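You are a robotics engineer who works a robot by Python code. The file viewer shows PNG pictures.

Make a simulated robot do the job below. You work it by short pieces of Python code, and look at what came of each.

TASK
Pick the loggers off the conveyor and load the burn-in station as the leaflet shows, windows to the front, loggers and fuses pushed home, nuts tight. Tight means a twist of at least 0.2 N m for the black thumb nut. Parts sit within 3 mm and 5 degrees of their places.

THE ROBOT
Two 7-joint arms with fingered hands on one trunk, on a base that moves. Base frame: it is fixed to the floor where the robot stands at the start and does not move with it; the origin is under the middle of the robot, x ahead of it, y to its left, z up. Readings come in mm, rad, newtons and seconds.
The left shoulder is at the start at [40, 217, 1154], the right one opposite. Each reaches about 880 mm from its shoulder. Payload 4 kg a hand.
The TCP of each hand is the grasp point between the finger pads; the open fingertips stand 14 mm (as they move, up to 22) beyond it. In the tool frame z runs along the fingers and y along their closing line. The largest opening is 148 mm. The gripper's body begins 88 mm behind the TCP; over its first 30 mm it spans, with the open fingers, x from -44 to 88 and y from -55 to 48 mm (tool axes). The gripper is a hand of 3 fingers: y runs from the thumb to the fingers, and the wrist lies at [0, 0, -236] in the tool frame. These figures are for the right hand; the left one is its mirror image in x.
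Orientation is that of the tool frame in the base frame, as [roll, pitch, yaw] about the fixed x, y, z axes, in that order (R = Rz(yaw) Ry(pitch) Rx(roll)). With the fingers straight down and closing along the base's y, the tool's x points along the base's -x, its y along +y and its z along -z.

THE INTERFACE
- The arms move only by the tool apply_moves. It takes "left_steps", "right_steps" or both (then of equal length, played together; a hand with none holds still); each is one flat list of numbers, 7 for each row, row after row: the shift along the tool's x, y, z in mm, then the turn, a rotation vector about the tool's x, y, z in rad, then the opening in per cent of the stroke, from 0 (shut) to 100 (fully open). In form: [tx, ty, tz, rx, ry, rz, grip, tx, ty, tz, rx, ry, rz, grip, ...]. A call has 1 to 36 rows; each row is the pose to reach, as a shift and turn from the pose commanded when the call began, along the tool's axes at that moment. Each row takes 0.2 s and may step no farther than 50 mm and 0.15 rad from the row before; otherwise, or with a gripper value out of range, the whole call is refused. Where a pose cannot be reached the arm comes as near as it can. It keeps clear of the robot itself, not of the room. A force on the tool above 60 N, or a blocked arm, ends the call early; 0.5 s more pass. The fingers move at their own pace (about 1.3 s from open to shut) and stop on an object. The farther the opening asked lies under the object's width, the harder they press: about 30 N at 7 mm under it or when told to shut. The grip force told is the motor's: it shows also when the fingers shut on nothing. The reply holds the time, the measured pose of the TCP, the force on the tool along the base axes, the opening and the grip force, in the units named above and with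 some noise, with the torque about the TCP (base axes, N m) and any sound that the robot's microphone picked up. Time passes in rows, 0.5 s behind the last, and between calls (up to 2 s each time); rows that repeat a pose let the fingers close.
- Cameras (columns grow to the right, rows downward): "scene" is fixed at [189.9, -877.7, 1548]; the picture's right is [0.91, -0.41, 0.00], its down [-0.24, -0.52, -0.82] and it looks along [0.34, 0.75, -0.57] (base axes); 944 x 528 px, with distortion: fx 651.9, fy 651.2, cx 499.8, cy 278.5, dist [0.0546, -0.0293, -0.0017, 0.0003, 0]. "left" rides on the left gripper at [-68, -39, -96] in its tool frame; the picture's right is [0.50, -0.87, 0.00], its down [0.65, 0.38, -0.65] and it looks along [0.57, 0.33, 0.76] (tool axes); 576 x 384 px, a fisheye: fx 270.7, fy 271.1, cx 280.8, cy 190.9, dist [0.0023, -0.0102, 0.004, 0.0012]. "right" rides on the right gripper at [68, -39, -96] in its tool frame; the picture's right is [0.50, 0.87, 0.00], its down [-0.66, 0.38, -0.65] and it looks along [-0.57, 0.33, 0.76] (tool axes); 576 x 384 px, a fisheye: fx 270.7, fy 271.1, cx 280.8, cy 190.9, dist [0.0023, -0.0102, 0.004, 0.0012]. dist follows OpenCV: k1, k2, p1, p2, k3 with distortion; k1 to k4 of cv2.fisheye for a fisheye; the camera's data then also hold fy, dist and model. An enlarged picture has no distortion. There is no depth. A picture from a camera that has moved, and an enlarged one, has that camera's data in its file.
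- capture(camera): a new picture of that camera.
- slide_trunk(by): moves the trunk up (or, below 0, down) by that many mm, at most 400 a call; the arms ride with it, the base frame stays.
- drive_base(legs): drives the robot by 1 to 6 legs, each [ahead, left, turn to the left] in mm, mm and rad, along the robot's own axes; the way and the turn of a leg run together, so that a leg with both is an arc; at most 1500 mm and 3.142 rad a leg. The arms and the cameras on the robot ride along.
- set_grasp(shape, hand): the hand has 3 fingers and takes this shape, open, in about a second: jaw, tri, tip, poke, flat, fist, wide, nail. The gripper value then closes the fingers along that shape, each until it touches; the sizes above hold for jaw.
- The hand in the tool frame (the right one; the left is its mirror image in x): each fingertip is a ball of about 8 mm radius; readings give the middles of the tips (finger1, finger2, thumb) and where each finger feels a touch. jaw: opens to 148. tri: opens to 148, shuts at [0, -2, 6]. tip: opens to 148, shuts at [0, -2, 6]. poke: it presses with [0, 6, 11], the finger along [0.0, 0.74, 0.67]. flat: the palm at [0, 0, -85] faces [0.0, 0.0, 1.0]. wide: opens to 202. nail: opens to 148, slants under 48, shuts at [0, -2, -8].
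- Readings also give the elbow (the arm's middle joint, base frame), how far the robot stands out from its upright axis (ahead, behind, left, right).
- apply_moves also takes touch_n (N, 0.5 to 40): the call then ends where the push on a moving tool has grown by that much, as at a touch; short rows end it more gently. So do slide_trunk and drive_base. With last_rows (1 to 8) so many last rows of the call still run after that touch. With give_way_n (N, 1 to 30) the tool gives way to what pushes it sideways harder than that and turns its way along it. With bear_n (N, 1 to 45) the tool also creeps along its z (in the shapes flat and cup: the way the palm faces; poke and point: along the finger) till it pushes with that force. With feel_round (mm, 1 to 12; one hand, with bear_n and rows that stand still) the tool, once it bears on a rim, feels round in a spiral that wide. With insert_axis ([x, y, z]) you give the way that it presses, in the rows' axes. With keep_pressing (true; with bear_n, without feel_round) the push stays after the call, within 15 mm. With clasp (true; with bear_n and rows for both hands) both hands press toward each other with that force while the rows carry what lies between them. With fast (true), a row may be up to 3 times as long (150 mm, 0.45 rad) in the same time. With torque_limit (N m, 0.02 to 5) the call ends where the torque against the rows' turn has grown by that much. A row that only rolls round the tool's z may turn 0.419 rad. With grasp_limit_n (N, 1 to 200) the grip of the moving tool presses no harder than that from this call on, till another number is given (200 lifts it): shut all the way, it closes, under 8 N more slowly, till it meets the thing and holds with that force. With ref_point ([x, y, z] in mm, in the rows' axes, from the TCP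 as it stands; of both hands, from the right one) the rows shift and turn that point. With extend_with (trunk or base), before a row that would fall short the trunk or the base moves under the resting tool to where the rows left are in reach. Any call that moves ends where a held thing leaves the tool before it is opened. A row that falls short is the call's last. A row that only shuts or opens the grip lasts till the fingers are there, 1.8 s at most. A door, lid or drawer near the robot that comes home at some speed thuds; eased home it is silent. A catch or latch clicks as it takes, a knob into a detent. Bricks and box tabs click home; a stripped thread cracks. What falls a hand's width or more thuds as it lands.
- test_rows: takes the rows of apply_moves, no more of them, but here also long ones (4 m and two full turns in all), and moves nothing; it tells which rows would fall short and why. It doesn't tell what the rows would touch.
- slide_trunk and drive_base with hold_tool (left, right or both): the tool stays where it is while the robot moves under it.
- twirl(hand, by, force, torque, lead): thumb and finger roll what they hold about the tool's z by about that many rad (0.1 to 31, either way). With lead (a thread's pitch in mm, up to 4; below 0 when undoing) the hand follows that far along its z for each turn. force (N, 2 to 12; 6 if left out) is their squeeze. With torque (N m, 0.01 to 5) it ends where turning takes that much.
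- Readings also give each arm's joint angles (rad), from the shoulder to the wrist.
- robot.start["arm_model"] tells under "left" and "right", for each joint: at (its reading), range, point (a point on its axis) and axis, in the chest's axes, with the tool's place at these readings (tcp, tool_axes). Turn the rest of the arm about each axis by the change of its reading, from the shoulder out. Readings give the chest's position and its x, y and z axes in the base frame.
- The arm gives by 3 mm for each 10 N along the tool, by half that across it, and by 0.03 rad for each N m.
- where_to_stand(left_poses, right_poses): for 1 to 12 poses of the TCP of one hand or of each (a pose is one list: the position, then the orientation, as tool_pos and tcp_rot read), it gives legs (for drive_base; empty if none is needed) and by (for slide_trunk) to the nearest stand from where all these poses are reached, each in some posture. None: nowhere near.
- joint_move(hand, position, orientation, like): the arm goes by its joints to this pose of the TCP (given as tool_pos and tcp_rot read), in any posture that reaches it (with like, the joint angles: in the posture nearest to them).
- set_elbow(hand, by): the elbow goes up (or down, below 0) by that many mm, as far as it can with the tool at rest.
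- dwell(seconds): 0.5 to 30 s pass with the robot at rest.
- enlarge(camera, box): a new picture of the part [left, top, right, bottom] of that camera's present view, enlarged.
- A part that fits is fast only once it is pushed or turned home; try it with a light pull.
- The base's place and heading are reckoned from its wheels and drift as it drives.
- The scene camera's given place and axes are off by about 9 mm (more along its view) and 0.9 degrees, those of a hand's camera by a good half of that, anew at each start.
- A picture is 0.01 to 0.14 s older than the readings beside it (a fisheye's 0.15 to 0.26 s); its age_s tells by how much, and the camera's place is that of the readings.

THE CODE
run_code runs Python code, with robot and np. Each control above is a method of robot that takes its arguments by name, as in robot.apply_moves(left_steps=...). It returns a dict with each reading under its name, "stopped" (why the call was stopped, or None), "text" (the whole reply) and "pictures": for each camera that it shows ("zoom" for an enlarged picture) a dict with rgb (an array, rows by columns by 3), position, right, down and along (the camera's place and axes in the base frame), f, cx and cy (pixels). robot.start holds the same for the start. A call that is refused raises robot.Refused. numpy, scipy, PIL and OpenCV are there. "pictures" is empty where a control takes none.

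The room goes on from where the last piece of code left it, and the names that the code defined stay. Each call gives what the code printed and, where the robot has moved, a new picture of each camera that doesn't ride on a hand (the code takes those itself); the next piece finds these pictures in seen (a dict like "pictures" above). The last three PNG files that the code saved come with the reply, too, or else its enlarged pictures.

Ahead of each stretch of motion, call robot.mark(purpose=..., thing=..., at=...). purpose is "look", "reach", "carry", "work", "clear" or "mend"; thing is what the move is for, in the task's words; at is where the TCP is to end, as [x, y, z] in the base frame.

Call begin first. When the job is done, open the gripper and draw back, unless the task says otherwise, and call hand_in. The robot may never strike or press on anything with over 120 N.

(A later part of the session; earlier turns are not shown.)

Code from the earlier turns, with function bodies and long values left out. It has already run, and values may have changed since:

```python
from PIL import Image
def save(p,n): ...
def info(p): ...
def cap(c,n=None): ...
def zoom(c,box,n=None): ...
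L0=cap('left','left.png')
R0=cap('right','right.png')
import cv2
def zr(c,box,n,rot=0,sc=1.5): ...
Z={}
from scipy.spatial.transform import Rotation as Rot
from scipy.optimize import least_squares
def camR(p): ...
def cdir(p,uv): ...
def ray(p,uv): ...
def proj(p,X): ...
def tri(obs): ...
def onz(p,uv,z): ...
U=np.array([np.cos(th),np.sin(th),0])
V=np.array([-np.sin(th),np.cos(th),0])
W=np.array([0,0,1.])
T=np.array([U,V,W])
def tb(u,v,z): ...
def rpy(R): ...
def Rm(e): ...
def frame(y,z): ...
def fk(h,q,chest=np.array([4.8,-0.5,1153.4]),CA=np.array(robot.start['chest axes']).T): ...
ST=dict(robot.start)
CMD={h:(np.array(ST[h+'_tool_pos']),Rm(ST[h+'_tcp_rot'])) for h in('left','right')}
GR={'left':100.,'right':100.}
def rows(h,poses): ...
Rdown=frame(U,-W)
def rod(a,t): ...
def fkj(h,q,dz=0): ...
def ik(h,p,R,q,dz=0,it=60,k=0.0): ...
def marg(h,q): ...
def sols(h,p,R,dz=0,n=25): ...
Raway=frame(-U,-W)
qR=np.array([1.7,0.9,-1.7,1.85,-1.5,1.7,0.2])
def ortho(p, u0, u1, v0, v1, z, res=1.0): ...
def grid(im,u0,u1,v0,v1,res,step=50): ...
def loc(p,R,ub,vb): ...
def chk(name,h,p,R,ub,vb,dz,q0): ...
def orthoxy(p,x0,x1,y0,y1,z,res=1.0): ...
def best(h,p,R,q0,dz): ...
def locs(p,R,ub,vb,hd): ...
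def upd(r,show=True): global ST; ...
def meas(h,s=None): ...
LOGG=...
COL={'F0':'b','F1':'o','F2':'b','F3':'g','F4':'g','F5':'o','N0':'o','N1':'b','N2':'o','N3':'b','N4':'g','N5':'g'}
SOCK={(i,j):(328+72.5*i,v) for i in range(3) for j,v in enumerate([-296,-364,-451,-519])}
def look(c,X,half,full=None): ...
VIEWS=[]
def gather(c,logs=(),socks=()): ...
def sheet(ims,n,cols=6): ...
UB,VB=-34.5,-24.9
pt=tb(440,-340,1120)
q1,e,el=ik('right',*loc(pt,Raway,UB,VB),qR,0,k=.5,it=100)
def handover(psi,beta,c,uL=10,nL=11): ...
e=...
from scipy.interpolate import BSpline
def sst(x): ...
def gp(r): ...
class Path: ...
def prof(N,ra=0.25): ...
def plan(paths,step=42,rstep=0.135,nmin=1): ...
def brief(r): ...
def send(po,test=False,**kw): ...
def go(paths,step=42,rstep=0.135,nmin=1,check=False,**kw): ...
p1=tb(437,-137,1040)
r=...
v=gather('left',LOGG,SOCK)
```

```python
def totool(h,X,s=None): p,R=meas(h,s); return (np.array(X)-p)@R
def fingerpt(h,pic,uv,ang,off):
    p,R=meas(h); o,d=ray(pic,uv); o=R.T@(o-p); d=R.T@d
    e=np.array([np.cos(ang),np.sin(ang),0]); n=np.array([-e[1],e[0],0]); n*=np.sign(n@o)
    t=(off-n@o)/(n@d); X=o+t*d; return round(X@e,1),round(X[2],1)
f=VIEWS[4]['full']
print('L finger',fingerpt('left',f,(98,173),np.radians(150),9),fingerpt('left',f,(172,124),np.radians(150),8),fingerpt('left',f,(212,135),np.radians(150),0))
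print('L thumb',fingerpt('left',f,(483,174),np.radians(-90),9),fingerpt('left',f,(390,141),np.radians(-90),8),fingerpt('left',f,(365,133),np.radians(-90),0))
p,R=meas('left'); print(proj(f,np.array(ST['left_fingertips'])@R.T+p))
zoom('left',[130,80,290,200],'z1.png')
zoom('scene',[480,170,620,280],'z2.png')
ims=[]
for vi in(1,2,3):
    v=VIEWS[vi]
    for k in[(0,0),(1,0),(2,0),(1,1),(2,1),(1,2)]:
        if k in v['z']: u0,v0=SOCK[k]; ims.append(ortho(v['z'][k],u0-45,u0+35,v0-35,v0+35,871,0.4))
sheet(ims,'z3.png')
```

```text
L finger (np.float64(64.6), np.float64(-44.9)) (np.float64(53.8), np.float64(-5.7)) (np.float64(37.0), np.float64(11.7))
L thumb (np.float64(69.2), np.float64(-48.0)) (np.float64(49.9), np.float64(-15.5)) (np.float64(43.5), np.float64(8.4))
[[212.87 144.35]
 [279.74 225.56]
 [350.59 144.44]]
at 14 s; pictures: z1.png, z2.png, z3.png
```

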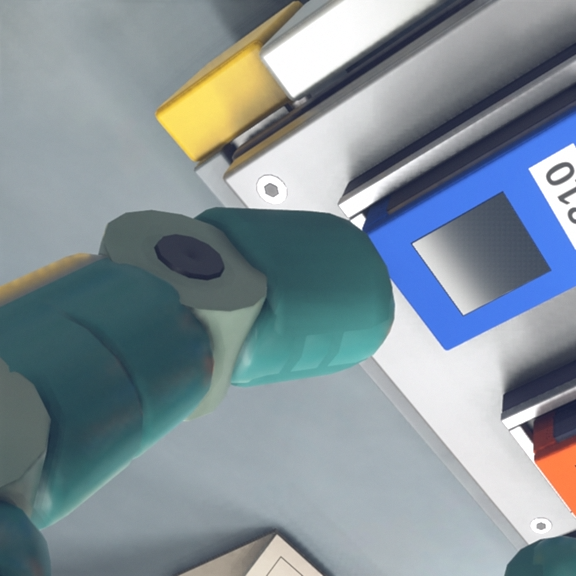

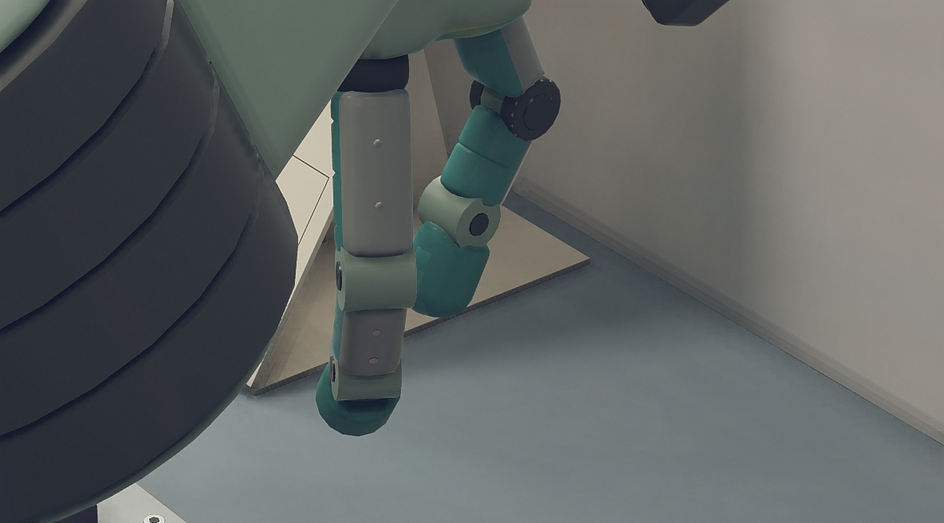

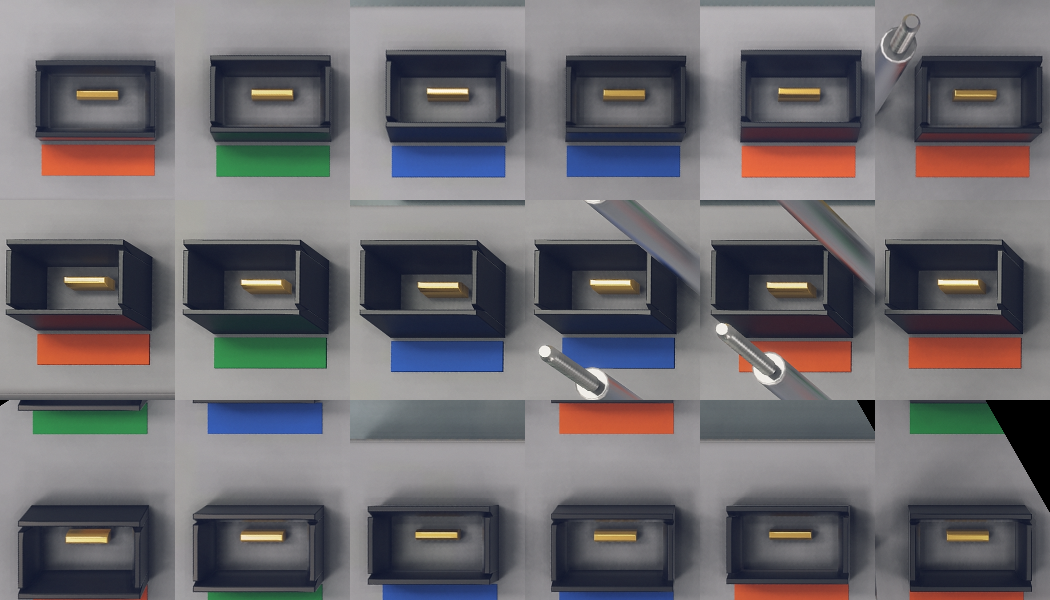

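```python
def chroma(im,col):
    f=im.astype(np.float32)+6; r_,g_,b_=f[...,0],f[...,1],f[...,2]
    if col=='b': return b_-0.5*(r_+g_)
    if col=='g': return g_-0.5*(r_+b_)
    return r_-0.5*(g_+b_)
def planeimg(p,O,e1,e2,a,b,res):
    # image rows run along -e1 (from +a to -a), columns along -e2
    s=np.arange(a,-a,-res); t=np.arange(b,-b,-res); ss,tt=np.meshgrid(s,t,indexing='ij')
    px=proj(p,(O+ss[...,None]*e1+tt[...,None]*e2).reshape(-1,3)).astype(np.float32).reshape(len(s),len(t),2)
    return cv2.remap(p['rgb'],px[...,0],px[...,1],cv2.INTER_LINEAR),(lambda rc:O+(a-rc[0]*res)*e1+(b-rc[1]*res)*e2)
def logfeat(p,O,e1,e2,col,res=0.2):
    im,back=planeimg(p,O,e1,e2,55,34,res); c=cv2.GaussianBlur(chroma(im,col),(0,0),1.0)
    hi=np.percentile(c,88); lo=np.percentile(c,15) if col!='b' else 12
    m=(c<0.5*(hi+lo)).astype(np.uint8); n,lab,st,ce=cv2.connectedComponentsWithStats(m,connectivity=4); out={}
    for i in range(1,n):
        if st[i,4]*res*res<120: continue
        cnt=max(cv2.findContours((lab==i).astype(np.uint8),cv2.RETR_EXTERNAL,cv2.CHAIN_APPROX_NONE)[0],key=len); M=cv2.moments(cnt)
        if M['m00']<=0: continue
        (cx,cy),(w,h),an=cv2.minAreaRect(cnt)
        if abs(an)>45: w,h=h,w
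        fill=M['m00']/max(w*h,1); w*=res;h*=res
        if fill<0.9: continue
        X=back((M['m01']/M['m00'],M['m10']/M['m00']))
        if 19.5<w<24.5 and 22<h<28 : out['w']=(proj(p,X)[0],w,h)
        if 22.5<w<28 and 9<h<13.5: out['l']=(proj(p,X)[0],w,h)
    return out
SC={(2,0):'b',(2,1):'o',(2,2):'g',(2,3):'b',(1,0):'g',(1,1):'b',(1,2):'o',(1,3):'o',(0,0):'o',(0,1):'g',(0,2):'b',(0,3):'g'}
def stickfeat(p,O,col,res=0.2):
    im,back=planeimg(p,O,U,V,18,34,res); c=cv2.GaussianBlur(chroma(im,col),(0,0),1.0)
    hi=np.percentile(c,93); lo=np.median(c[-12:])
    if hi-lo<25: return None
    m=(c>0.5*(hi+lo)).astype(np.uint8); n,lab,st,ce=cv2.connectedComponentsWithStats(m,connectivity=4)
    if n<2: return None
    i=1+np.argmax(st[1:,4]); x,y,w,h,A=st[i]
    if not(42<w*res<48) or h*res<4 or y+h>=im.shape[0]-1: return None
    mm=lab==i; cols=np.arange(x+10,x+w-10); bot=np.array([np.nonzero(mm[:,c_])[0].max() for c_ in cols])+0.5
    pf=np.polyfit(cols,bot,1)
    if np.std(bot-np.polyval(pf,cols))>0.9: return None
    yb=np.polyval(pf,x+w/2); rr=np.arange(int(yb)-18,int(yb)-5); le=np.array([np.nonzero(mm[r_])[0][[0,-1]] if mm[r_].any() else [0,0] for r_ in rr])
    if le.std(0).max()>1.0: return None
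    xc=le.mean(); return proj(p,back((np.polyval(pf,xc),xc)))[0],(le[:,1]-le[:,0]).mean()*res+res
OBS=[]
def extract(vi,zl=954,zs=871):
    v=VIEWS[vi]; got=[]
    for k,p in v['z'].items():
        if isinstance(k,str):
            for nm,(uv,w,h) in logfeat(p,tb(LOGG[k][0]-(8 if vi<5 else 0),LOGG[k][1],zl),U,V,COL[k]).items(): OBS.append((vi,k+nm,p,uv)); got.append(k+nm)
        else:
            o=stickfeat(p,tb(SOCK[k][0]-24,SOCK[k][1],zs),SC[k])
            if o: OBS.append((vi,'s%d%d'%k,p,o[0])); got.append('s%d%d'%k)
    print(vi,v['cam'],' '.join(got))
for vi in range(len(VIEWS)): extract(vi)
```

```text
0 left F0w F0l F1w F1l F2w F2l F3w F3l F4w F4l F5w F5l N1w N1l N2w N2l N3w N3l N4w N4l N5w N5l
1 right F0w F0l F1w F1l F2w F2l F3w F3l N0w N0l N1w N1l N2w N2l s00 s01 s10 s11 s12 s13 s20 s21 s22 s23
2 scene F0w F0l F1w F1l F2w F2l F3w F3l F5l N0w N0l N1w N1l N2w N2l N3w N3l N4w N4l N5w N5l s00 s01 s02 s03 s10 s12 s13 s20 s22 s23
3 right F0w F0l F1w F1l F2w F2l F3l N0w N0l N1w N1l N2w N2l N3w N3l N4w N4l N5w N5l
4 left F0w F0l F1w F1l F2w F2l F3w F3l F4w F4l F5w F5l N0w N0l N3w N4w N5w
at 14 s; pictures: none, as the robot has not moved
```

```python
CAL={c:np.zeros(6) for c in('left','right','scene')}
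def corr(p,c,d=None,e=None):
    d=CAL[c] if d is None else d
    if e is not None: d=d+e
    R=camR(p); q=dict(p); q['position']=np.array(p['position'])+R@d[:3]; R2=R@Rot.from_rotvec(d[3:]).as_matrix()
    q['right'],q['down'],q['along']=R2.T; return q
PT={}; EXTRA=[]
def bundle(verbose=True,pn=(0.35,0.0012)):
    names=sorted({o[1] for o in OBS}); cnt={n:len({o[0] for o in OBS if o[1]==n}) for n in names}
    names=[n for n in names if cnt[n]>=2 or n[0] in 'FNsk']; ob=[o for o in OBS if o[1] in names]; ix={n:i for i,n in enumerate(names)}
    vs=sorted({o[0] for o in ob}); vx={v:i for i,v in enumerate(vs)}
    X0=[]
    for n in names:
        oo=[(corr(o[2],VIEWS[o[0]]['cam']),o[3]) for o in ob if o[1]==n]
        X0.append(PT[n] if n in PT else (onz(*oo[0],{'F':954,'N':954,'s':871,'k':878}[n[0]]) if n[0] in 'FNsk' else tri(oo)[0]))
    cams=['left','right','scene']; nv=len(vs)
    vi=np.array([vx[o[0]] for o in ob]); ci=np.array([cams.index(VIEWS[o[0]]['cam']) for o in ob]); pi=np.array([ix[o[1]] for o in ob])
    Rn=np.array([camR(o[2]) for o in ob]); Pn=np.array([o[2]['position'] for o in ob],float); D=np.array([cdir(o[2],o[3]) for o in ob])
    grp=np.array([{'F':0,'N':0,'s':1,'k':2}.get(n[0],-1) for n in names])
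    def res(x):
        C=x[:18].reshape(3,6); E=x[18:18+6*nv].reshape(nv,6); z=x[18+6*nv:21+6*nv]; X=x[21+6*nv:].reshape(-1,3)
        d=C[ci]+E[vi]; o=Pn+np.einsum('nij,nj->ni',Rn,d[:,:3]); w=np.einsum('nij,nj->ni',Rn,Rot.from_rotvec(d[:,3:]).apply(D))
        dv=X[pi]-o; L=np.linalg.norm(dv,axis=1); e=np.cross(dv,w)/(0.12+0.0002*L)[:,None]
        pr=[(C/np.array([[3.5]*3+[.006]*3]*2+[[8]*3+[.012]*3])).ravel(),(E/np.array([pn[0]]*3+[pn[1]]*3)).ravel(),(X[grp>=0,2]-z[grp[grp>=0]])/0.25,(z-[954,871,878])/50]
        for f_ in EXTRA: pr.append(f_(C,{n:X[i] for n,i in ix.items()},z))
        return np.concatenate([e.ravel()]+pr)
    x0=np.r_[np.concatenate([CAL[c] for c in cams]),np.zeros(6*nv),954,871,878,np.ravel(X0)]
    sc=np.r_[np.tile([1,1,1,.003,.003,.003],3+nv),np.ones(3+3*len(names))]
    s=least_squares(res,x0,x_scale=sc,loss='soft_l1',f_scale=2.0); x=s.x
    cov=np.linalg.inv(s.jac.T@s.jac); sd=np.sqrt(np.diag(cov))
    for i,c in enumerate(cams): CAL[c]=x[6*i:6*i+6].copy(); print(c,CAL[c][:3],CAL[c][3:]*1000,'sd',sd[6*i:6*i+3],sd[6*i+3:6*i+6]*1000)
    for v in vs: VIEWS[v]['e']=x[18+6*vx[v]:24+6*vx[v]]
    X=x[21+6*nv:].reshape(-1,3); e=np.linalg.norm(res(x)[:3*len(ob)].reshape(-1,3),axis=1)
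    print('z',x[18+6*nv:21+6*nv],sd[18+6*nv:21+6*nv],'rms',np.sqrt((e**2).mean()),'worst',[(ob[i][0],ob[i][1],round(e[i],1)) for i in np.argsort(-e)[:4]])
    for v in vs: print(' view',v,VIEWS[v]['e'][:3],VIEWS[v]['e'][3:]*1000)
    for n,i in ix.items():
        PT[n]=X[i].copy()
        if verbose: print(n,T@X[i],sd[21+6*nv+3*i:24+6*nv+3*i])
bundle()
```

```text
left [-2.18  1.45  7.88] [-1.63 -6.21  0.06] sd [0.55 1.96 2.28] [1.32 2.05 2.03]
right [-1.5  -0.09 -6.26] [ 1.49 -3.27 11.  ] sd [0.7  2.   2.32] [1.19 1.77 2.19]
scene [-16.92   3.08  -0.1 ] [ 8.49 11.02  1.12] sd [2.5  2.76 3.13] [1.84 2.65 2.17]
z [955.21 888.27 878.  ] [ 3.02  3.11 50.  ] rms 0.4052629760645149 worst [(4, 'N5w', np.float64(3.1)), (0, 'N5w', np.float64(0.9)), (3, 'N5w', np.float64(0.9)), (3, 'F0l', np.float64(0.8))]
 view 0 [-0.04  0.04  0.24] [-0.11 -0.5  -0.26]
 view 1 [0.03 0.15 0.06] [-0.13  0.29 -0.14]
 view 2 [-0.02  0.01 -0.  ] [0.08 0.1  0.01]
 view 3 [-0.05 -0.15 -0.11] [ 0.19 -0.42  0.47]
 view 4 [ 0.02 -0.03 -0.18] [0.05 0.27 0.27]
F0l [ 434.78 -130.04  955.28] [0.41 0.4  3.02]
F0w [ 460.28 -130.35  955.25] [0.43 0.42 3.02]
F1l [434.66 -51.79 955.23] [0.45 0.44 3.02]
F1w [460.17 -52.11 955.2 ] [0.46 0.45 3.02]
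F2l [435.63  33.83 955.24] [0.56 0.54 3.02]
F2w [461.12  33.52 955.17] [0.58 0.56 3.02]
F3l [438.21 112.49 955.28] [0.71 0.68 3.02]
F3w [463.72 112.2  955.21] [0.72 0.69 3.02]
F4l [440.16 200.34 955.23] [0.9  0.89 3.03]
F4w [465.69 199.97 955.21] [0.91 0.9  3.03]
F5l [439.86 275.19 955.22] [1.08 1.09 3.03]
F5w [465.34 274.88 955.18] [1.07 1.11 3.03]
N0l [ 339.73 -128.22  955.21] [0.41 0.41 3.02]
N0w [ 365.19 -128.53  955.2 ] [0.39 0.39 3.02]
N1l [339.5  -51.19 955.2 ] [0.46 0.48 3.02]
N1w [364.99 -51.4  955.14] [0.45 0.46 3.02]
N2l [339.71  34.7  955.2 ] [0.58 0.57 3.02]
N2w [365.23  34.36 955.18] [0.57 0.55 3.02]
N3l [341.93 112.1  955.25] [0.75 0.69 3.03]
N3w [367.41 111.82 955.18] [0.72 0.68 3.02]
N4l [342.99 200.13 955.22] [0.95 0.87 3.03]
N4w [368.45 199.83 955.17] [0.92 0.87 3.03]
N5l [345.01 274.93 955.22] [1.13 1.06 3.03]
N5w [370.78 274.5  955.23] [1.11 1.06 3.03]
s00 [ 288.01 -303.19  888.29] [0.65 0.67 3.12]
s01 [ 287.27 -368.97  888.23] [0.77 0.77 3.12]
s02 [ 286.12 -453.1   888.27] [0.98 1.03 3.12]
s03 [ 285.41 -519.01  888.27] [1.11 1.15 3.12]
s10 [ 357.96 -303.86  888.26] [0.63 0.63 3.12]
s11 [ 357.23 -369.95  888.27] [0.77 0.73 3.12]
s12 [ 356.14 -453.94  888.25] [0.93 0.91 3.12]
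s13 [ 355.4  -519.85  888.24] [1.07 1.07 3.12]
s20 [ 427.98 -304.76  888.29] [0.69 0.64 3.12]
s21 [ 427.24 -370.71  888.27] [0.82 0.74 3.12]
s22 [ 426.22 -454.75  888.26] [0.98 0.92 3.12]
s23 [ 425.31 -520.77  888.29] [1.12 1.08 3.12]
at 14 s; pictures: none, as the robot has not moved
```

```python
th=np.radians(11.91); U=np.array([np.cos(th),np.sin(th),0]); V=np.array([-np.sin(th),np.cos(th),0]); T=np.array([U,V,W])
Rdown=frame(U,-W); Raway=frame(-U,-W)
def cv_(vi,k): v=VIEWS[vi]; return corr(v['z'][k] if k is not None else v['full'],v['cam'],e=v.get('e'))
for k in LOGG: LOGG[k]=tuple((T@(PT[k+'w']+PT[k+'l'])/2)[:2]+[3,0]); print(k,np.array(LOGG[k]))
for k in SOCK: SOCK[k]=tuple((T@PT['s%d%d'%k])[:2]+[27,0]); print(k,np.array(SOCK[k]))
def gridrel(im,a,b,res,step=5,c=(255,0,255)):
    im=im.copy()
    for u in np.arange(-(a//step)*step,a,step):
        y=int(round((a-u)/res)); im[y:y+1,:8]=c; im[y:y+1,-8:]=c
        if u%10==0: cv2.putText(im,'%d'%u,(9,y+4),0,0.35,c)
    for v in np.arange(-(b//step)*step,b,step):
        x=int(round((b-v)/res)); im[:8,x:x+1]=c; im[-8:,x:x+1]=c
        if v%10==0: cv2.putText(im,'%d'%v,(x-6,20),0,0.35,c)
    return im
O=tb(*LOGG['F0'],955.2)
a=gridrel(planeimg(cv_(0,'F0'),O,U,V,45,32,0.15)[0],45,32,0.15)
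b=gridrel(planeimg(cv_(4,'F0'),O,U,V,45,32,0.15)[0],45,32,0.15)
Image.fromarray(np.hstack([a,b])).save('z1.png')
zz=corr(Z['s_cv'],'scene'); O=tb(*LOGG['N0'],955.2)
a=gridrel(planeimg(zz,O-18*V-10*W,W,-U,30,50,0.12)[0],30,50,0.12)
b=gridrel(planeimg(zz,O-23*V-10*W,W,-U,30,50,0.12)[0],30,50,0.12)
Image.fromarray(np.vstack([a,b])).save('z2.png')
```

```text
F0 [ 452.06 -124.8 ]
F1 [451.01 -46.56]
F2 [450.94  39.07]
F3 [452.58 117.77]
F4 [453.48 205.6 ]
F5 [452.25 280.46]
N0 [ 356.98 -124.12]
N1 [355.83 -47.05]
N2 [355.03  38.77]
N3 [356.3  116.22]
N4 [356.28 204.25]
N5 [357.56 279.01]
(0, 0) [ 318.64 -299.7 ]
(0, 1) [ 318.69 -365.49]
(0, 2) [ 318.55 -449.62]
(0, 3) [ 318.64 -515.53]
(1, 0) [ 388.59 -299.53]
(1, 1) [ 388.66 -365.62]
(1, 2) [ 388.58 -449.61]
(1, 3) [ 388.63 -515.53]
(2, 0) [ 458.62 -299.58]
(2, 1) [ 458.68 -365.53]
(2, 2) [ 458.67 -449.58]
(2, 3) [ 458.55 -515.61]
at 14 s; pictures: z1.png, z2.png
```

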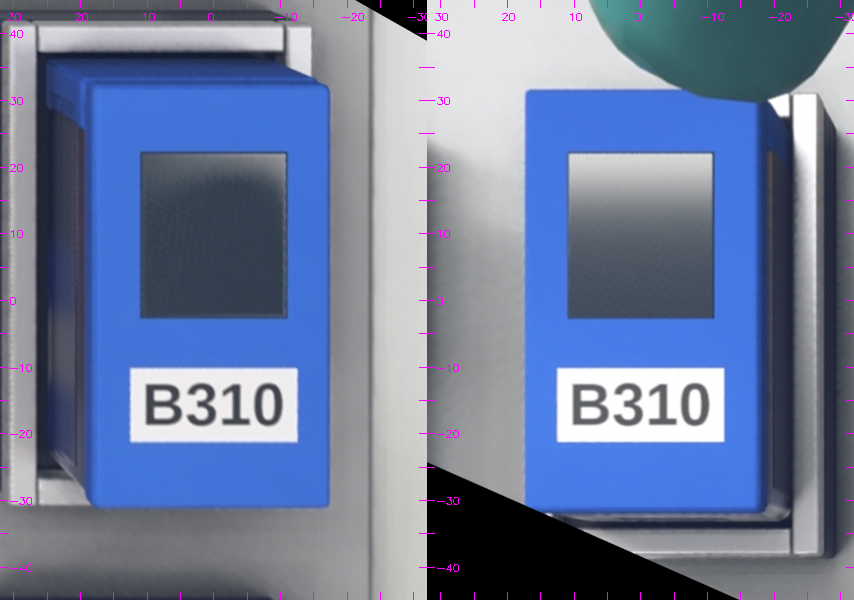

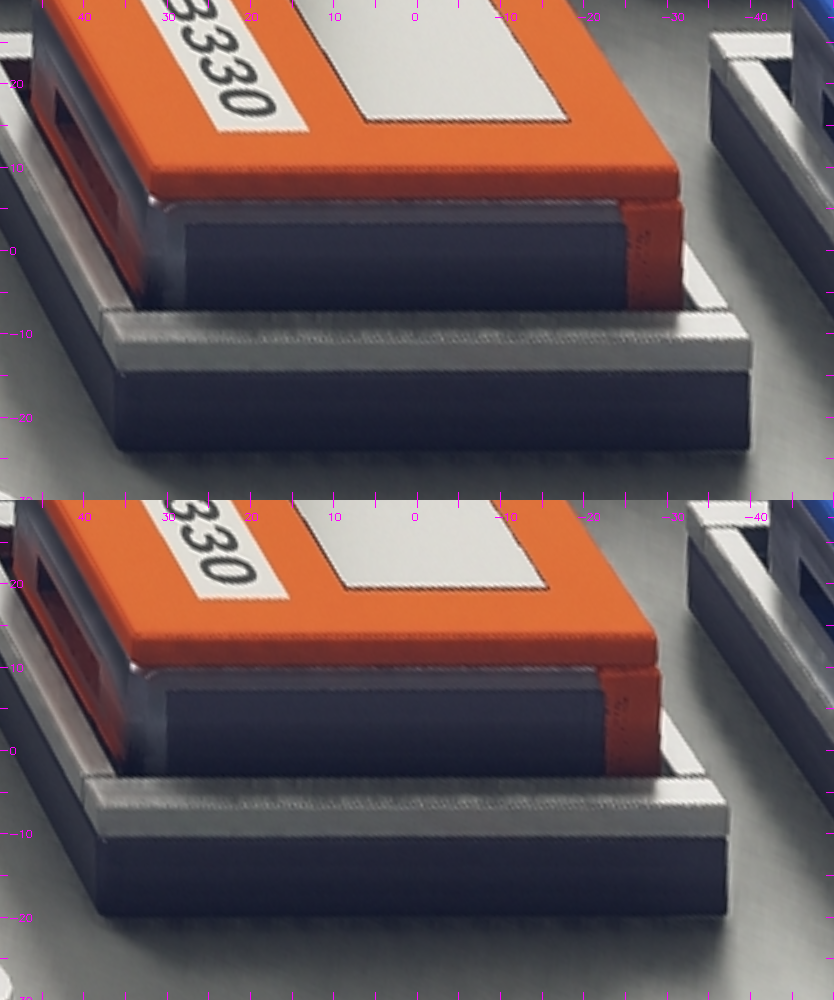

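```python
HC=tb(400,-205,1040); PSI=np.radians(-50); BETA=np.radians(45)
(pL,RL),(pR,RR)=handover(PSI,BETA,HC)
lu=-RR[:,2]; ln=RR[:,1]
p1=tb(LOGG['N0'][0]-22,LOGG['N0'][1],1000)
robot.mark(purpose='reach',thing='orange logger',at=p1.tolist())
r=go([Path('left',[tb(345,-125,1035),p1],Rdown,gp(35)),Path('right',[pR+lu*100],RR,gp(34))],check=True)
v=gather('left',LOGG); save(v['full'],'z1.png'); extract(len(VIEWS)-1,955.2,888)
v=gather('right',LOGG,SOCK); save(v['full'],'z2.png'); extract(len(VIEWS)-1,955.2,888)
```

```text
t=17.1 stopped=None
 L uvz=[ 334.7 -125.7  999. ] F=[ 0.2 -0.9 -0.5] Tq=[ 0.   -0.04 -0.03] open=55.8 gf=0.1 q=[ 1.89 -0.03 -1.64  1.76 -1.81  1.73 -1.92]
 R uvz=[ 452.5 -269.2 1138.4] F=[ 0.9 -1.2 -0.2] Tq=[ 0.   -0.03  0.  ] open=52.1 gf=0.1 q=[ 1.96  0.71 -1.83  1.05 -1.53  2.51  0.41]
  >> left joints allow a turn about the tool's z of: [1.047, -5.411]
  >> right joints allow a turn about the tool's z of: [2.618, -3.316]
5 left ['F0', 'F1', 'F2', 'F3', 'F4', 'F5', 'N0', 'N1', 'N2', 'N3', 'N4', 'N5']
5 left F1w F1l F4w F4l F5w F5l N0l N1l N2w N2l N3w N3l N4w N4l N5w N5l
6 right ['F0', 'F1', 'F2', 'F3', 'F4', 'F5', 'N0', 'N1', 'N2', 'N3', 'N4', 'N5']
6 right F0w F0l F2l F3w F3l F4w F4l F5w F5l N0w N1w N2w N3w N3l N4w N4l N5w N5l
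at 17 s; pictures: scene, z1.png, z2.png
```

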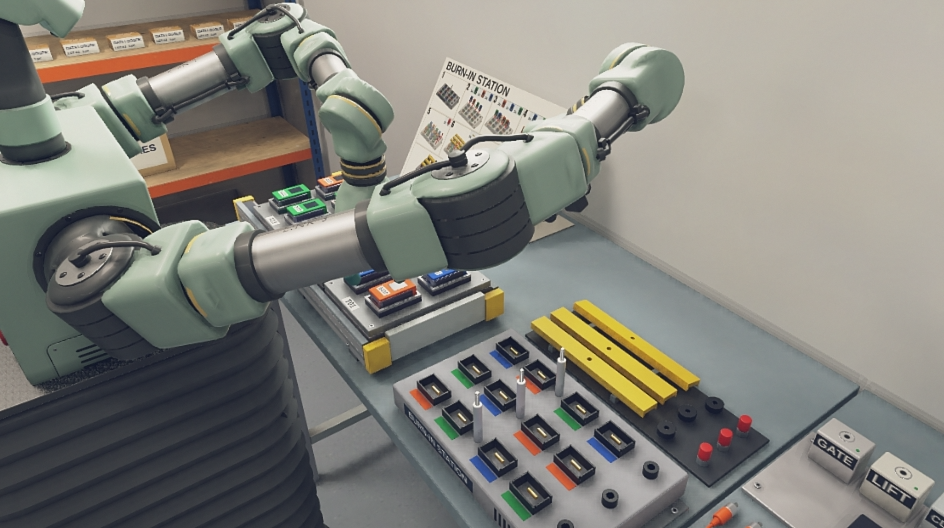

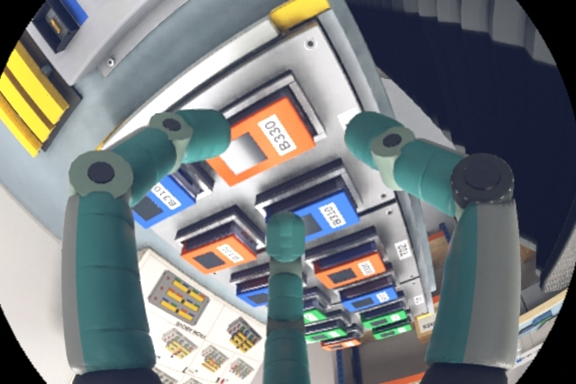

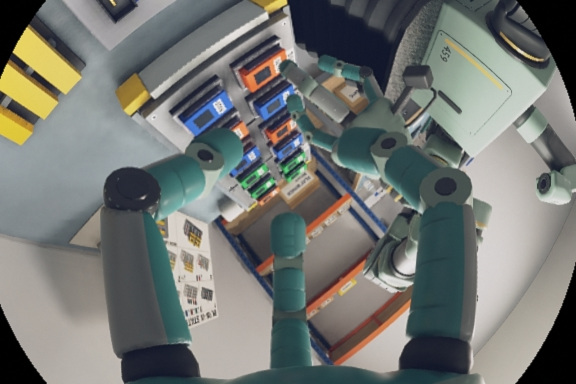

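```python
OBS=[o for o in OBS if not(o[0]==4 and o[1]=='N5w')]
bundle(False)
for n in['N0l','N0w','F0l','F0w','N5w','s00','s23']: print(n,T@PT[n])
f=cv_(5,None); im=f['rgb'].copy()
def drawtips(h,p,s=None,rad=8):
    s=s or ST; pp,R=meas(h,s); im=p['rgb'].copy()
    for t_ in s[h+'_fingertips']:
        C=pp+R@np.array(t_); d=C-np.array(p['position']); d/=np.linalg.norm(d); a=np.cross(d,[0.3,0.2,1]); a/=np.linalg.norm(a); b=np.cross(d,a)
        px=proj(p,[C+rad*(a*np.cos(t)+b*np.sin(t)) for t in np.linspace(0,6.28,40)])
        for x,y in px: cv2.circle(im,(int(round(x)),int(round(y))),1,(255,255,0),-1)
    return im
a=drawtips('left',corr(zoom('left',[170,70,410,290]),'left')); b=drawtips('right',corr(zoom('right',[170,70,410,290]),'right'))
Image.fromarray(np.hstack([a,b])).save('z1.png')
```

```text
left [-2.13  1.68  8.07] [-2.32 -4.23 -3.41] sd [0.4  0.59 0.74] [0.99 1.41 1.45]
right [-2.36 -0.29 -6.66] [ 0.24 -0.19  7.74] sd [0.57 0.64 0.83] [1.02 1.35 1.43]
scene [-13.22   2.82  -0.56] [ 8.52  7.52 -1.12] sd [1.85 1.55 2.41] [1.82 2.15 1.87]
z [955.34 888.25 878.  ] [ 0.83  1.01 50.  ] rms 0.24962161632866478 worst [(3, 'F0l', np.float64(0.8)), (1, 'N0l', np.float64(0.8)), (3, 'F0w', np.float64(0.7)), (4, 'N0l', np.float64(0.6))]
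 view 0 [-0.07  0.19  0.29] [-0.76 -0.4   0.06]
 view 1 [0.06 0.27 0.24] [ 0.11 -0.41 -0.13]
 view 2 [-0.02  0.01 -0.  ] [ 0.08  0.07 -0.01]
 view 3 [-0.23 -0.21 -0.09] [ 1.15 -0.78  0.48]
 view 4 [-0.01 -0.18 -0.47] [0.33 0.3  0.49]
 view 5 [0.06 0.02 0.19] [ 0.32 -0.07 -0.7 ]
 view 6 [ 0.14 -0.05 -0.19] [-1.28  1.29 -0.08]
N0l [ 341.08 -124.42  955.3 ]
N0w [ 366.57 -124.28  955.3 ]
F0l [ 436.19 -124.66  955.38]
F0w [ 461.71 -124.56  955.34]
N5w [365.3  279.21 955.3 ]
s00 [ 292.19 -300.29  888.27]
s23 [ 433.08 -515.77  888.27]
at 17 s; pictures: z1.png
```

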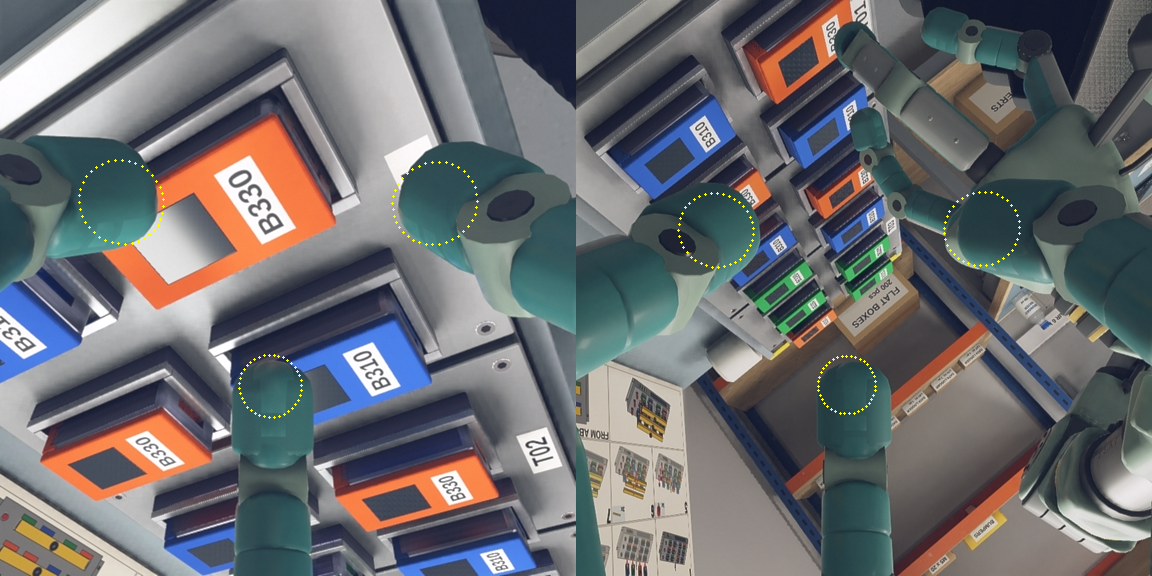

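```python
for k in LOGG: LOGG[k]=tuple((T@(PT[k+'w']+PT[k+'l'])/2)[:2]+[3,0])
for k in SOCK: SOCK[k]=tuple((T@PT['s%d%d'%k])[:2]+[27,0])
ZL=955.3
def tips(h):
    print(h,'tips',ST[h+'_fingertips'],{k:v for k,v in ST.items() if k.startswith(h) and 'touch' in k})
p1=tb(LOGG['N0'][0]-22,LOGG['N0'][1],ZL)
robot.mark(purpose='reach',thing='orange logger',at=p1.tolist())
r=go([Path('left',[p1+W*25,p1],Rdown)],step=12,touch_n=4)
if not r['stopped']:
    p,R=meas('left'); r=send({'left':[(p,R,0)]},grasp_limit_n=15); tips('left'); print(r['text'])
zoom('left',[170,70,410,290],'z1.png')
```

```text
t=19.3 stopped=None
 L uvz=[ 334.8 -125.2  956. ] F=[0.2 0.3 0.2] Tq=[-0.   -0.02  0.01] open=55.8 gf=0.0 q=[ 1.81 -0.04 -1.69  1.79 -1.87  1.67 -1.86]
 R uvz=[ 452.5 -269.1 1138.4] F=[ 1.1 -0.6  0.7] Tq=[ 0.03 -0.03  0.02] open=52.1 gf=0.0 q=[ 1.96  0.71 -1.83  1.05 -1.53  2.51  0.41]
  >> left joints allow a turn about the tool's z of: [1.047, -5.411]
t=21.3 stopped=None
 L uvz=[ 335.  -124.5  955.6] F=[-3.1 -0.6 -0.2] Tq=[0.02 0.02 0.  ] open=27.8 gf=15.1 q=[ 1.81 -0.04 -1.69  1.79 -1.87  1.67 -1.86]
 R uvz=[ 451.9 -269.2 1137.5] F=[-0.1  0.1 -0.3] Tq=[-0.01  0.02 -0.03] open=52.1 gf=0.0 q=[ 1.96  0.71 -1.83  1.05 -1.54  2.52  0.41]
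  >> left_mean force: [-0.48, -0.06, 0.31]
  >> left_touch: [[-16.5, 12.0, 5.2], [18.9, 12.5, 5.6], [0.1, -7.0, 5.1]]
  >> right_mean force: [0.04, 0.02, 0.12]
  >> left joints allow a turn about the tool's z of: [1.047, -5.411]
left tips [[-21.3, 12.7, 4.8], [24.0, 13.2, 5.1], [-0.6, -11.8, 5.5]] {'left_touch': [[-16.5, 12.0, 5.2], [18.9, 12.5, 5.6], [0.1, -7.0, 5.1]]}
time_s: 21.3
left_tool_pos: [353.5, -52.7, 955.6]
left_tcp_rot: [-3.139, 0.003, 1.782]
left_ft_force: [-2.9, -1.2, -0.2]
left_mean force: [-0.48, -0.06, 0.31]
left_ft_torque: [0.02, 0.02, 0.0]
left_opening: 27.8
left_gripper_force: 15.1
left_shape: jaw
left_fingertips: [[-21.3, 12.7, 4.8], [24.0, 13.2, 5.1], [-0.6, -11.8, 5.5]]
left_touch: [[-16.5, 12.0, 5.2], [18.9, 12.5, 5.6], [0.1, -7.0, 5.1]]
left_joint angles: [1.808, -0.035, -1.691, 1.791, -1.871, 1.667, -1.861]
left_elbow: [319.0, 224.3, 1238.2]
right_tool_pos: [497.7, -170.2, 1137.5]
right_tcp_rot: [2.36, -0.001, -2.231]
right_ft_force: [-0.1, 0.1, -0.3]
right_mean force: [0.04, 0.02, 0.12]
right_ft_torque: [-0.01, 0.02, -0.03]
right_opening: 52.1
right_gripper_force: 0.0
right_shape: jaw
right_fingertips: [[29.3, 16.9, 5.7], [-29.0, 16.6, 6.0], [0.1, -33.5, 6.1]]
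right_joint angles: [1.963, 0.707, -1.831, 1.047, -1.536, 2.517, 0.408]
right_elbow: [372.8, -385.0, 1259.4]
left joints allow a turn about the tool's z of: [1.047, -5.411]
trunk travel left (down, up): [-325.0, 181.0]
robot x, y, heading: [-28.2, -31.9, 0.216]
stands out: [654.0, 276.0, 276.0, 504.0]
chest position: [-23.0, -33.3, 1153.4]
chest axes: [[0.9762, 0.2169, -0.0044], [-0.2169, 0.9762, 0.0019], [0.0047, -0.0009, 1.0]]
at 21 s; pictures: scene, z1.png
```

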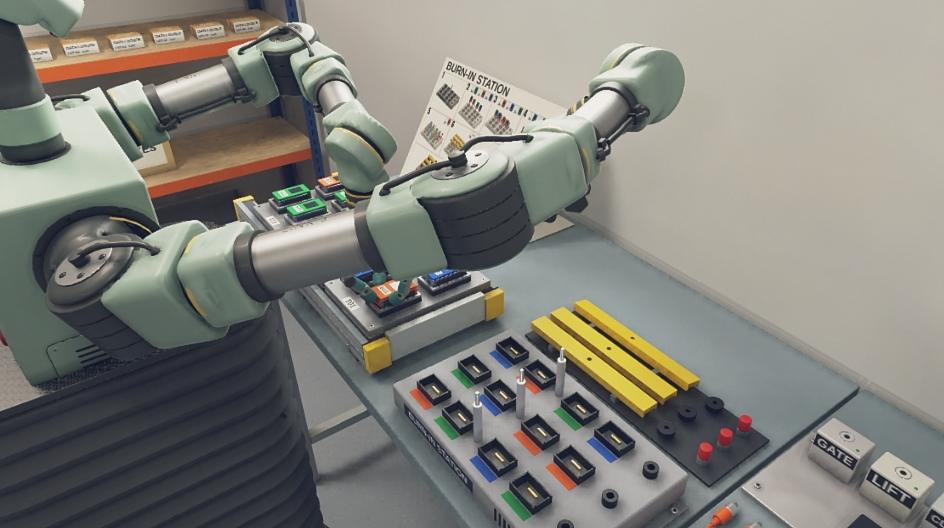

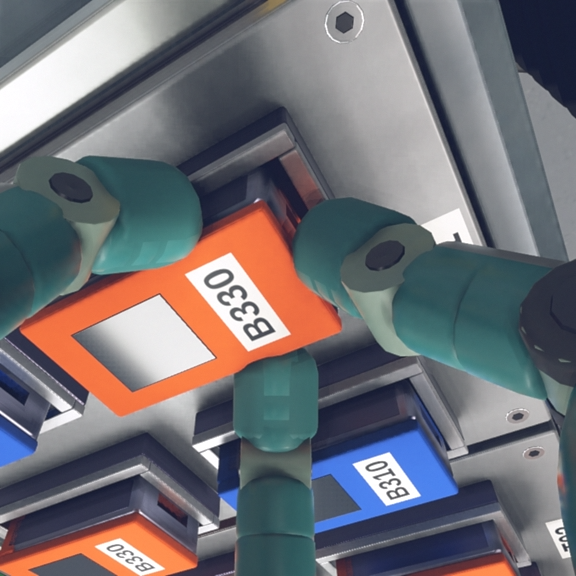

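```python
from scipy.ndimage import map_coordinates, gaussian_filter
# logger frame: x along the length (to the top end), y to the left, z out of the window face; origin = middle of the window face
def rect_segs(u0,u1,hw,z=0):
    c=[np.array(x,float) for x in[(u0,-hw,z),(u1,-hw,z),(u1,hw,z),(u0,hw,z)]]; return [(c[i],c[(i+1)%4]) for i in range(4)]
FACE=rect_segs(-2.7,22.2,11.0)+rect_segs(-21.25,-10.15,12.7)
def fitface(p,col,pos,R,rngs=(30,12,5,3),dbg=None):
    c=gaussian_filter(chroma(p['rgb'],col),1.0); pos=np.array(pos,float); R=R.copy(); sat=np.percentile(c,97)
    S=[];Dn=[]
    for a,b in FACE:
        n=int(np.linalg.norm(b-a)/0.8); e=(b-a)/np.linalg.norm(b-a)
        for t in np.linspace(0.08,0.92,n): S.append(a+(b-a)*t); Dn.append(np.array([e[1],-e[0],0]))
    S=np.array(S);Dn=np.array(Dn); E=np.cross([0,0,1.],Dn)
    for rg in rngs:
        px=proj(p,pos+S@R.T); tg=proj(p,pos+(S+0.3*E)@R.T)-px; nn=np.c_[tg[:,1],-tg[:,0]]; nn/=np.linalg.norm(nn,axis=1)[:,None]
        nn*=np.sign(((proj(p,pos+(S+0.3*Dn)@R.T)-px)*nn).sum(1))[:,None]
        ds=np.arange(-rg-2,rg+2.01,0.5); Q=px[:,None]+ds[None,:,None]*nn[:,None]
        val=map_coordinates(c,[Q[...,1],Q[...,0]],order=1,mode='nearest'); g=val[:,4:]-val[:,:-4]; d2=ds[2:-2]
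        k=np.argmax(g*(1-0.3*np.abs(d2)/rg),1); ii=np.arange(len(k)); ok=(g[ii,k]>0.15*sat)&(k>0)&(k<len(d2)-1); k=np.clip(k,1,len(d2)-2)
        den=g[ii,k-1]-2*g[ii,k]+g[ii,k+1]; off=d2[k]+0.25*np.clip((g[ii,k-1]-g[ii,k+1])/np.where(den<0,den,-1),-2,2); tgt=px+off[:,None]*nn
        def res(x):
            q=proj(p,pos+x[:3]+S[ok]@(R@Rot.from_rotvec(x[3:]).as_matrix()).T); return np.r_[((q-tgt[ok])*nn[ok]).sum(1),x[:3]*(0.5 if rg>10 else 0.05),x[3:]*(60 if rg>10 else 3)]
        s=least_squares(res,np.zeros(6),loss='cauchy',f_scale=max(0.5,rg/5),x_scale=[1,1,1,.02,.02,.02]); pos=pos+s.x[:3]; R=R@Rot.from_rotvec(s.x[3:]).as_matrix()
    e=res(s.x)[:-6]; inl=np.abs(e)<1.2
    if dbg:
        im=p['rgb'].copy()
        for x,y in proj(p,pos+S@R.T): cv2.circle(im,(int(round(x)),int(round(y))),1,(255,0,255),-1)
        Image.fromarray(im).save(dbg)
    return pos,R,(int(inl.sum()),len(S),round(float(np.sqrt((e[inl]**2).mean())),2))
def camtool(h,p):
    # picture with its camera given in the tool frame (calibrated mount)
    q=dict(p); q['position'],Rn=MOUNT[h]; q['right'],q['down'],q['along']=Rn.T; return corr(q,h)
MOUNT={}
for h in('left','right'):
    pp,R=meas(h); f=cap(h); print(h,R.T@(np.array(f['position'])-pp),(R.T@camR(f)).T.round(4).tolist())
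    f=L0 if h=='left' else R0; pp,R=meas(h,robot.start); print(h,R.T@(np.array(f['position'])-pp),(R.T@camR(f)).T.round(4).tolist())
    print([ (np.array(cap(h)['position'])).tolist() for _ in range(3)])
```

```text
left [-68.68 -39.97 -95.39] [[0.5012, -0.8653, -0.0003], [0.6548, 0.3796, -0.6536], [0.5657, 0.3274, 0.7568]]
left [-67.04 -39.75 -95.69] [[0.501, -0.8655, 0.0001], [0.6543, 0.3786, -0.6546], [0.5665, 0.328, 0.756]]
[[329.0, -127.9, 1051.3], [329.0, -127.9, 1051.3], [329.0, -127.9, 1051.3]]
right [ 66.86 -38.83 -95.64] [[0.5015, 0.8651, -0.002], [-0.6553, 0.3784, -0.6538], [-0.5649, 0.3292, 0.7567]]
right [ 69.14 -38.96 -95.56] [[0.4992, 0.8665, 0.0], [-0.6554, 0.3776, -0.6541], [-0.5668, 0.3265, 0.7564]]
[[531.7, -281.2, 1178.1], [531.7, -281.2, 1178.1], [531.7, -281.2, 1178.1]]
at 21 s; pictures: none, as the robot has not moved
```

```python
def mk(sx):
    al=np.array([-0.5665*sx,0.3271,0.7564]); rt=np.array([0.5,0.866*sx,0]); al/=np.linalg.norm(al); rt-=al*(rt@al); rt/=np.linalg.norm(rt)
    return np.array([67.9*sx,-39.2,-95.7]),np.array([rt,np.cross(al,rt),al]).T
MOUNT={'left':mk(-1),'right':mk(1)}; print(MOUNT['left'][1].T.round(4),MOUNT['right'][1].T.round(4))
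RLT=np.array([[0,1,0],[1,0,0],[0,0,-1.]]).T   # logger axes in the left tool frame
def inhand_left(col,dbg=None,init=None):
    p=camtool('left',zoom('left',[190,100,370,260]))
    pos,R,q=fitface(p,col,*(init or ([1,24,0],RLT)),dbg=dbg)
    print('in left hand',pos,'rot(mrad)',Rot.from_matrix(R@RLT.T).as_rotvec()*1000,q); return pos,R
IH=inhand_left('o','z1.png')
```

```text
[[ 0.5  -0.87  0.  ]
 [ 0.66  0.38 -0.65]
 [ 0.57  0.33  0.76]] [[ 0.5   0.87 -0.  ]
 [-0.66  0.38 -0.65]
 [-0.57  0.33  0.76]]
in left hand [ 0.06 24.32  1.19] rot(mrad) [13.62  0.66  2.55] (204, 204, 0.3)
at 21 s; pictures: z1.png
```

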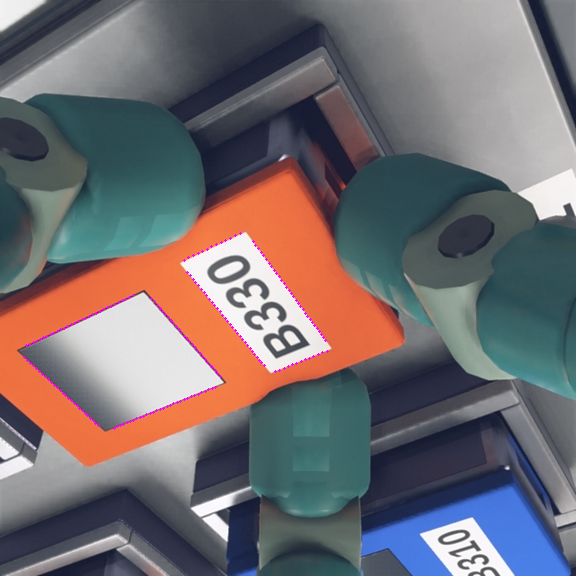

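```python
p,R=meas('left')
robot.mark(purpose='carry',thing='orange logger',at=pL.tolist())
r=go([Path('left',[p+W*45,(p+pL)/2*np.array([1,1,0])+W*1025,pL],RL,rr=(0.17,1))],step=25,rstep=0.12,check=True); tips('left')
IH=inhand_left('o','z1.png',IH)
save(cap('right'),'z2.png'); save(cap('left'),'z3.png')
```

```text
t=25.8 stopped=None
 L uvz=[ 384.8 -185.3 1033.3] F=[ 0.4 -0.5 -0.4] Tq=[ 0.02 -0.    0.02] open=28.0 gf=15.2 q=[ 1.9   0.1  -1.72  2.14 -2.51  1.24 -2.05]
 R uvz=[ 451.6 -269.  1137.4] F=[-0.4  0.3 -0.2] Tq=[-0.03  0.01 -0.02] open=52.1 gf=0.1 q=[ 1.96  0.71 -1.83  1.05 -1.53  2.52  0.41]
  >> left_touch: [[-17.5, 12.7, 4.2], [19.0, 13.0, 5.0], [-0.5, -6.0, 3.9]]
  >> left joints allow a turn about the tool's z of: [2.269, -5.585]
left tips [[-22.9, 11.7, 5.4], [24.0, 13.2, 5.1], [0.8, -12.0, 4.1]] {'left_touch': [[-17.5, 12.7, 4.2], [19.0, 13.0, 5.0], [-0.5, -6.0, 3.9]]}
in left hand [ 0.11 24.9   1.11] rot(mrad) [33.63  4.34  2.09] (198, 204, 0.28)
at 26 s; pictures: scene, z1.png, z2.png, z3.png
```

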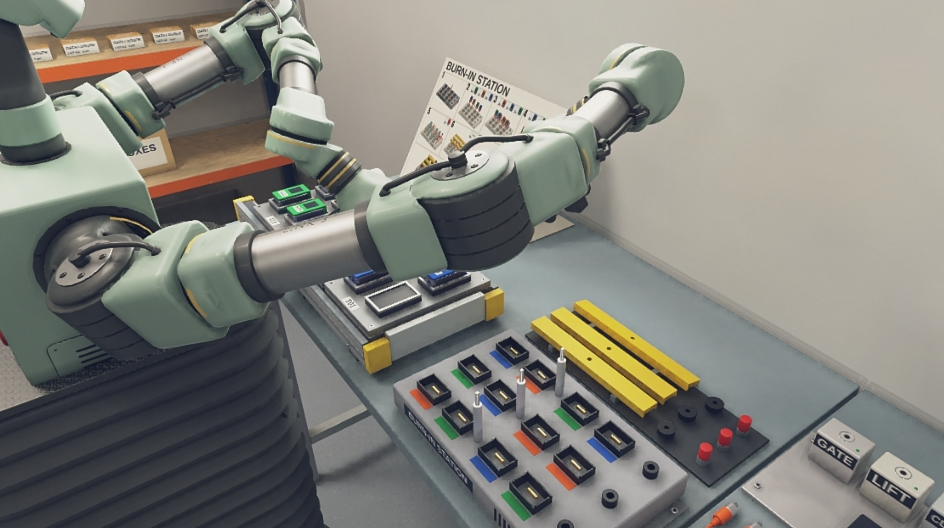

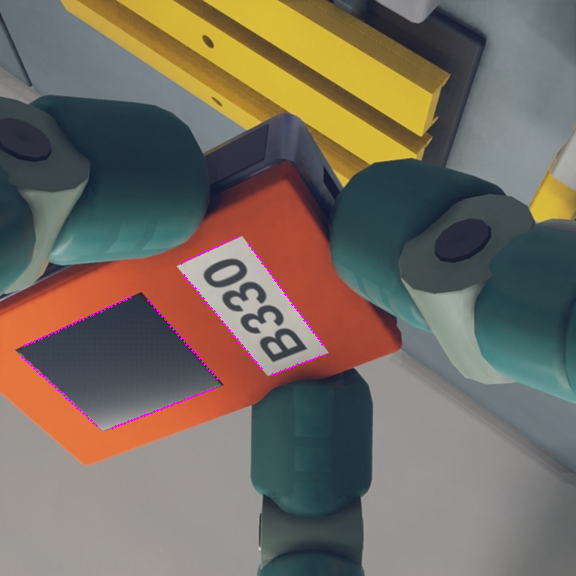

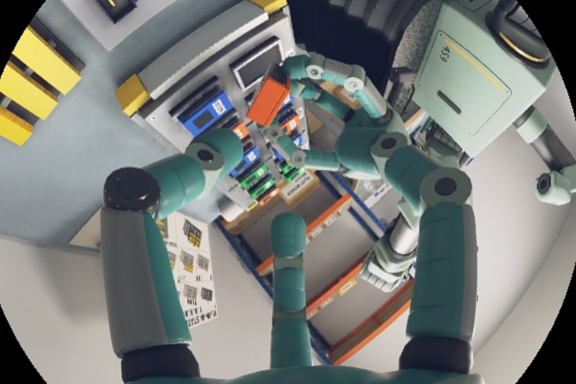

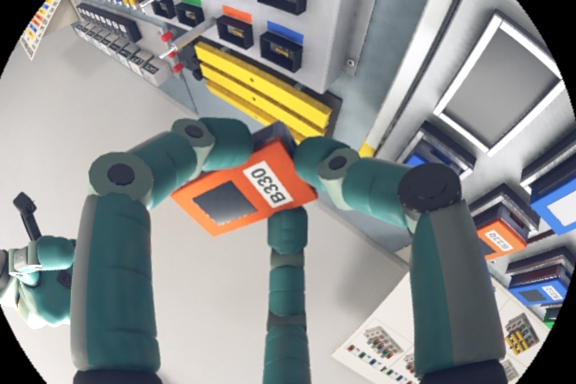

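```python
def box_segs(x0,x1,y0,y1,z0,z1):
    c=np.array([[x,y,z] for x in(x0,x1) for y in(y0,y1) for z in(z0,z1)],float)
    return [(c[i],c[j]) for i in range(8) for j in range(i+1,8) if bin(i^j).count('1')==1]
def overlay(p,segs,pos,R,im=None,col=(255,0,255),sp=1.2):
    im=p['rgb'].copy() if im is None else im
    for a,b in segs:
        n=max(2,int(np.linalg.norm(b-a)/sp)); px=proj(p,pos+np.linspace(a,b,n)@R.T)
        for x,y in px:
            if 0<=x<im.shape[1]-1 and 0<=y<im.shape[0]-1: im[int(round(y)),int(round(x))]=col
    return im
def toworld(h,pos,R): p,Rt=meas(h); return p+Rt@pos,Rt@R
lw=toworld('left',*IH)
BOX=box_segs(-31.8,31.8,-18,18,-22,0)
zr_=corr(zoom('right',[235,55,315,135]),'right'); a=overlay(zr_,BOX,*lw)
zl_=camtool('left',zoom('left',[240,105,330,195])); b=overlay(zl_,BOX,*IH,sp=0.7)
Image.fromarray(cv2.resize(np.hstack([a,b]),None,fx=1.3,fy=1.3,interpolation=cv2.INTER_NEAREST)).save('z1.png')
v=gather('left',['F0','F1','N1','F2'],SOCK); extract(len(VIEWS)-1,955.2,888)
```

```text
7 left ['F0', 'F1', 'N1', 'F2', (2, 0), (2, 1), (2, 2)]
7 left F1l F2w F2l s20 s21
at 26 s; pictures: z1.png
```

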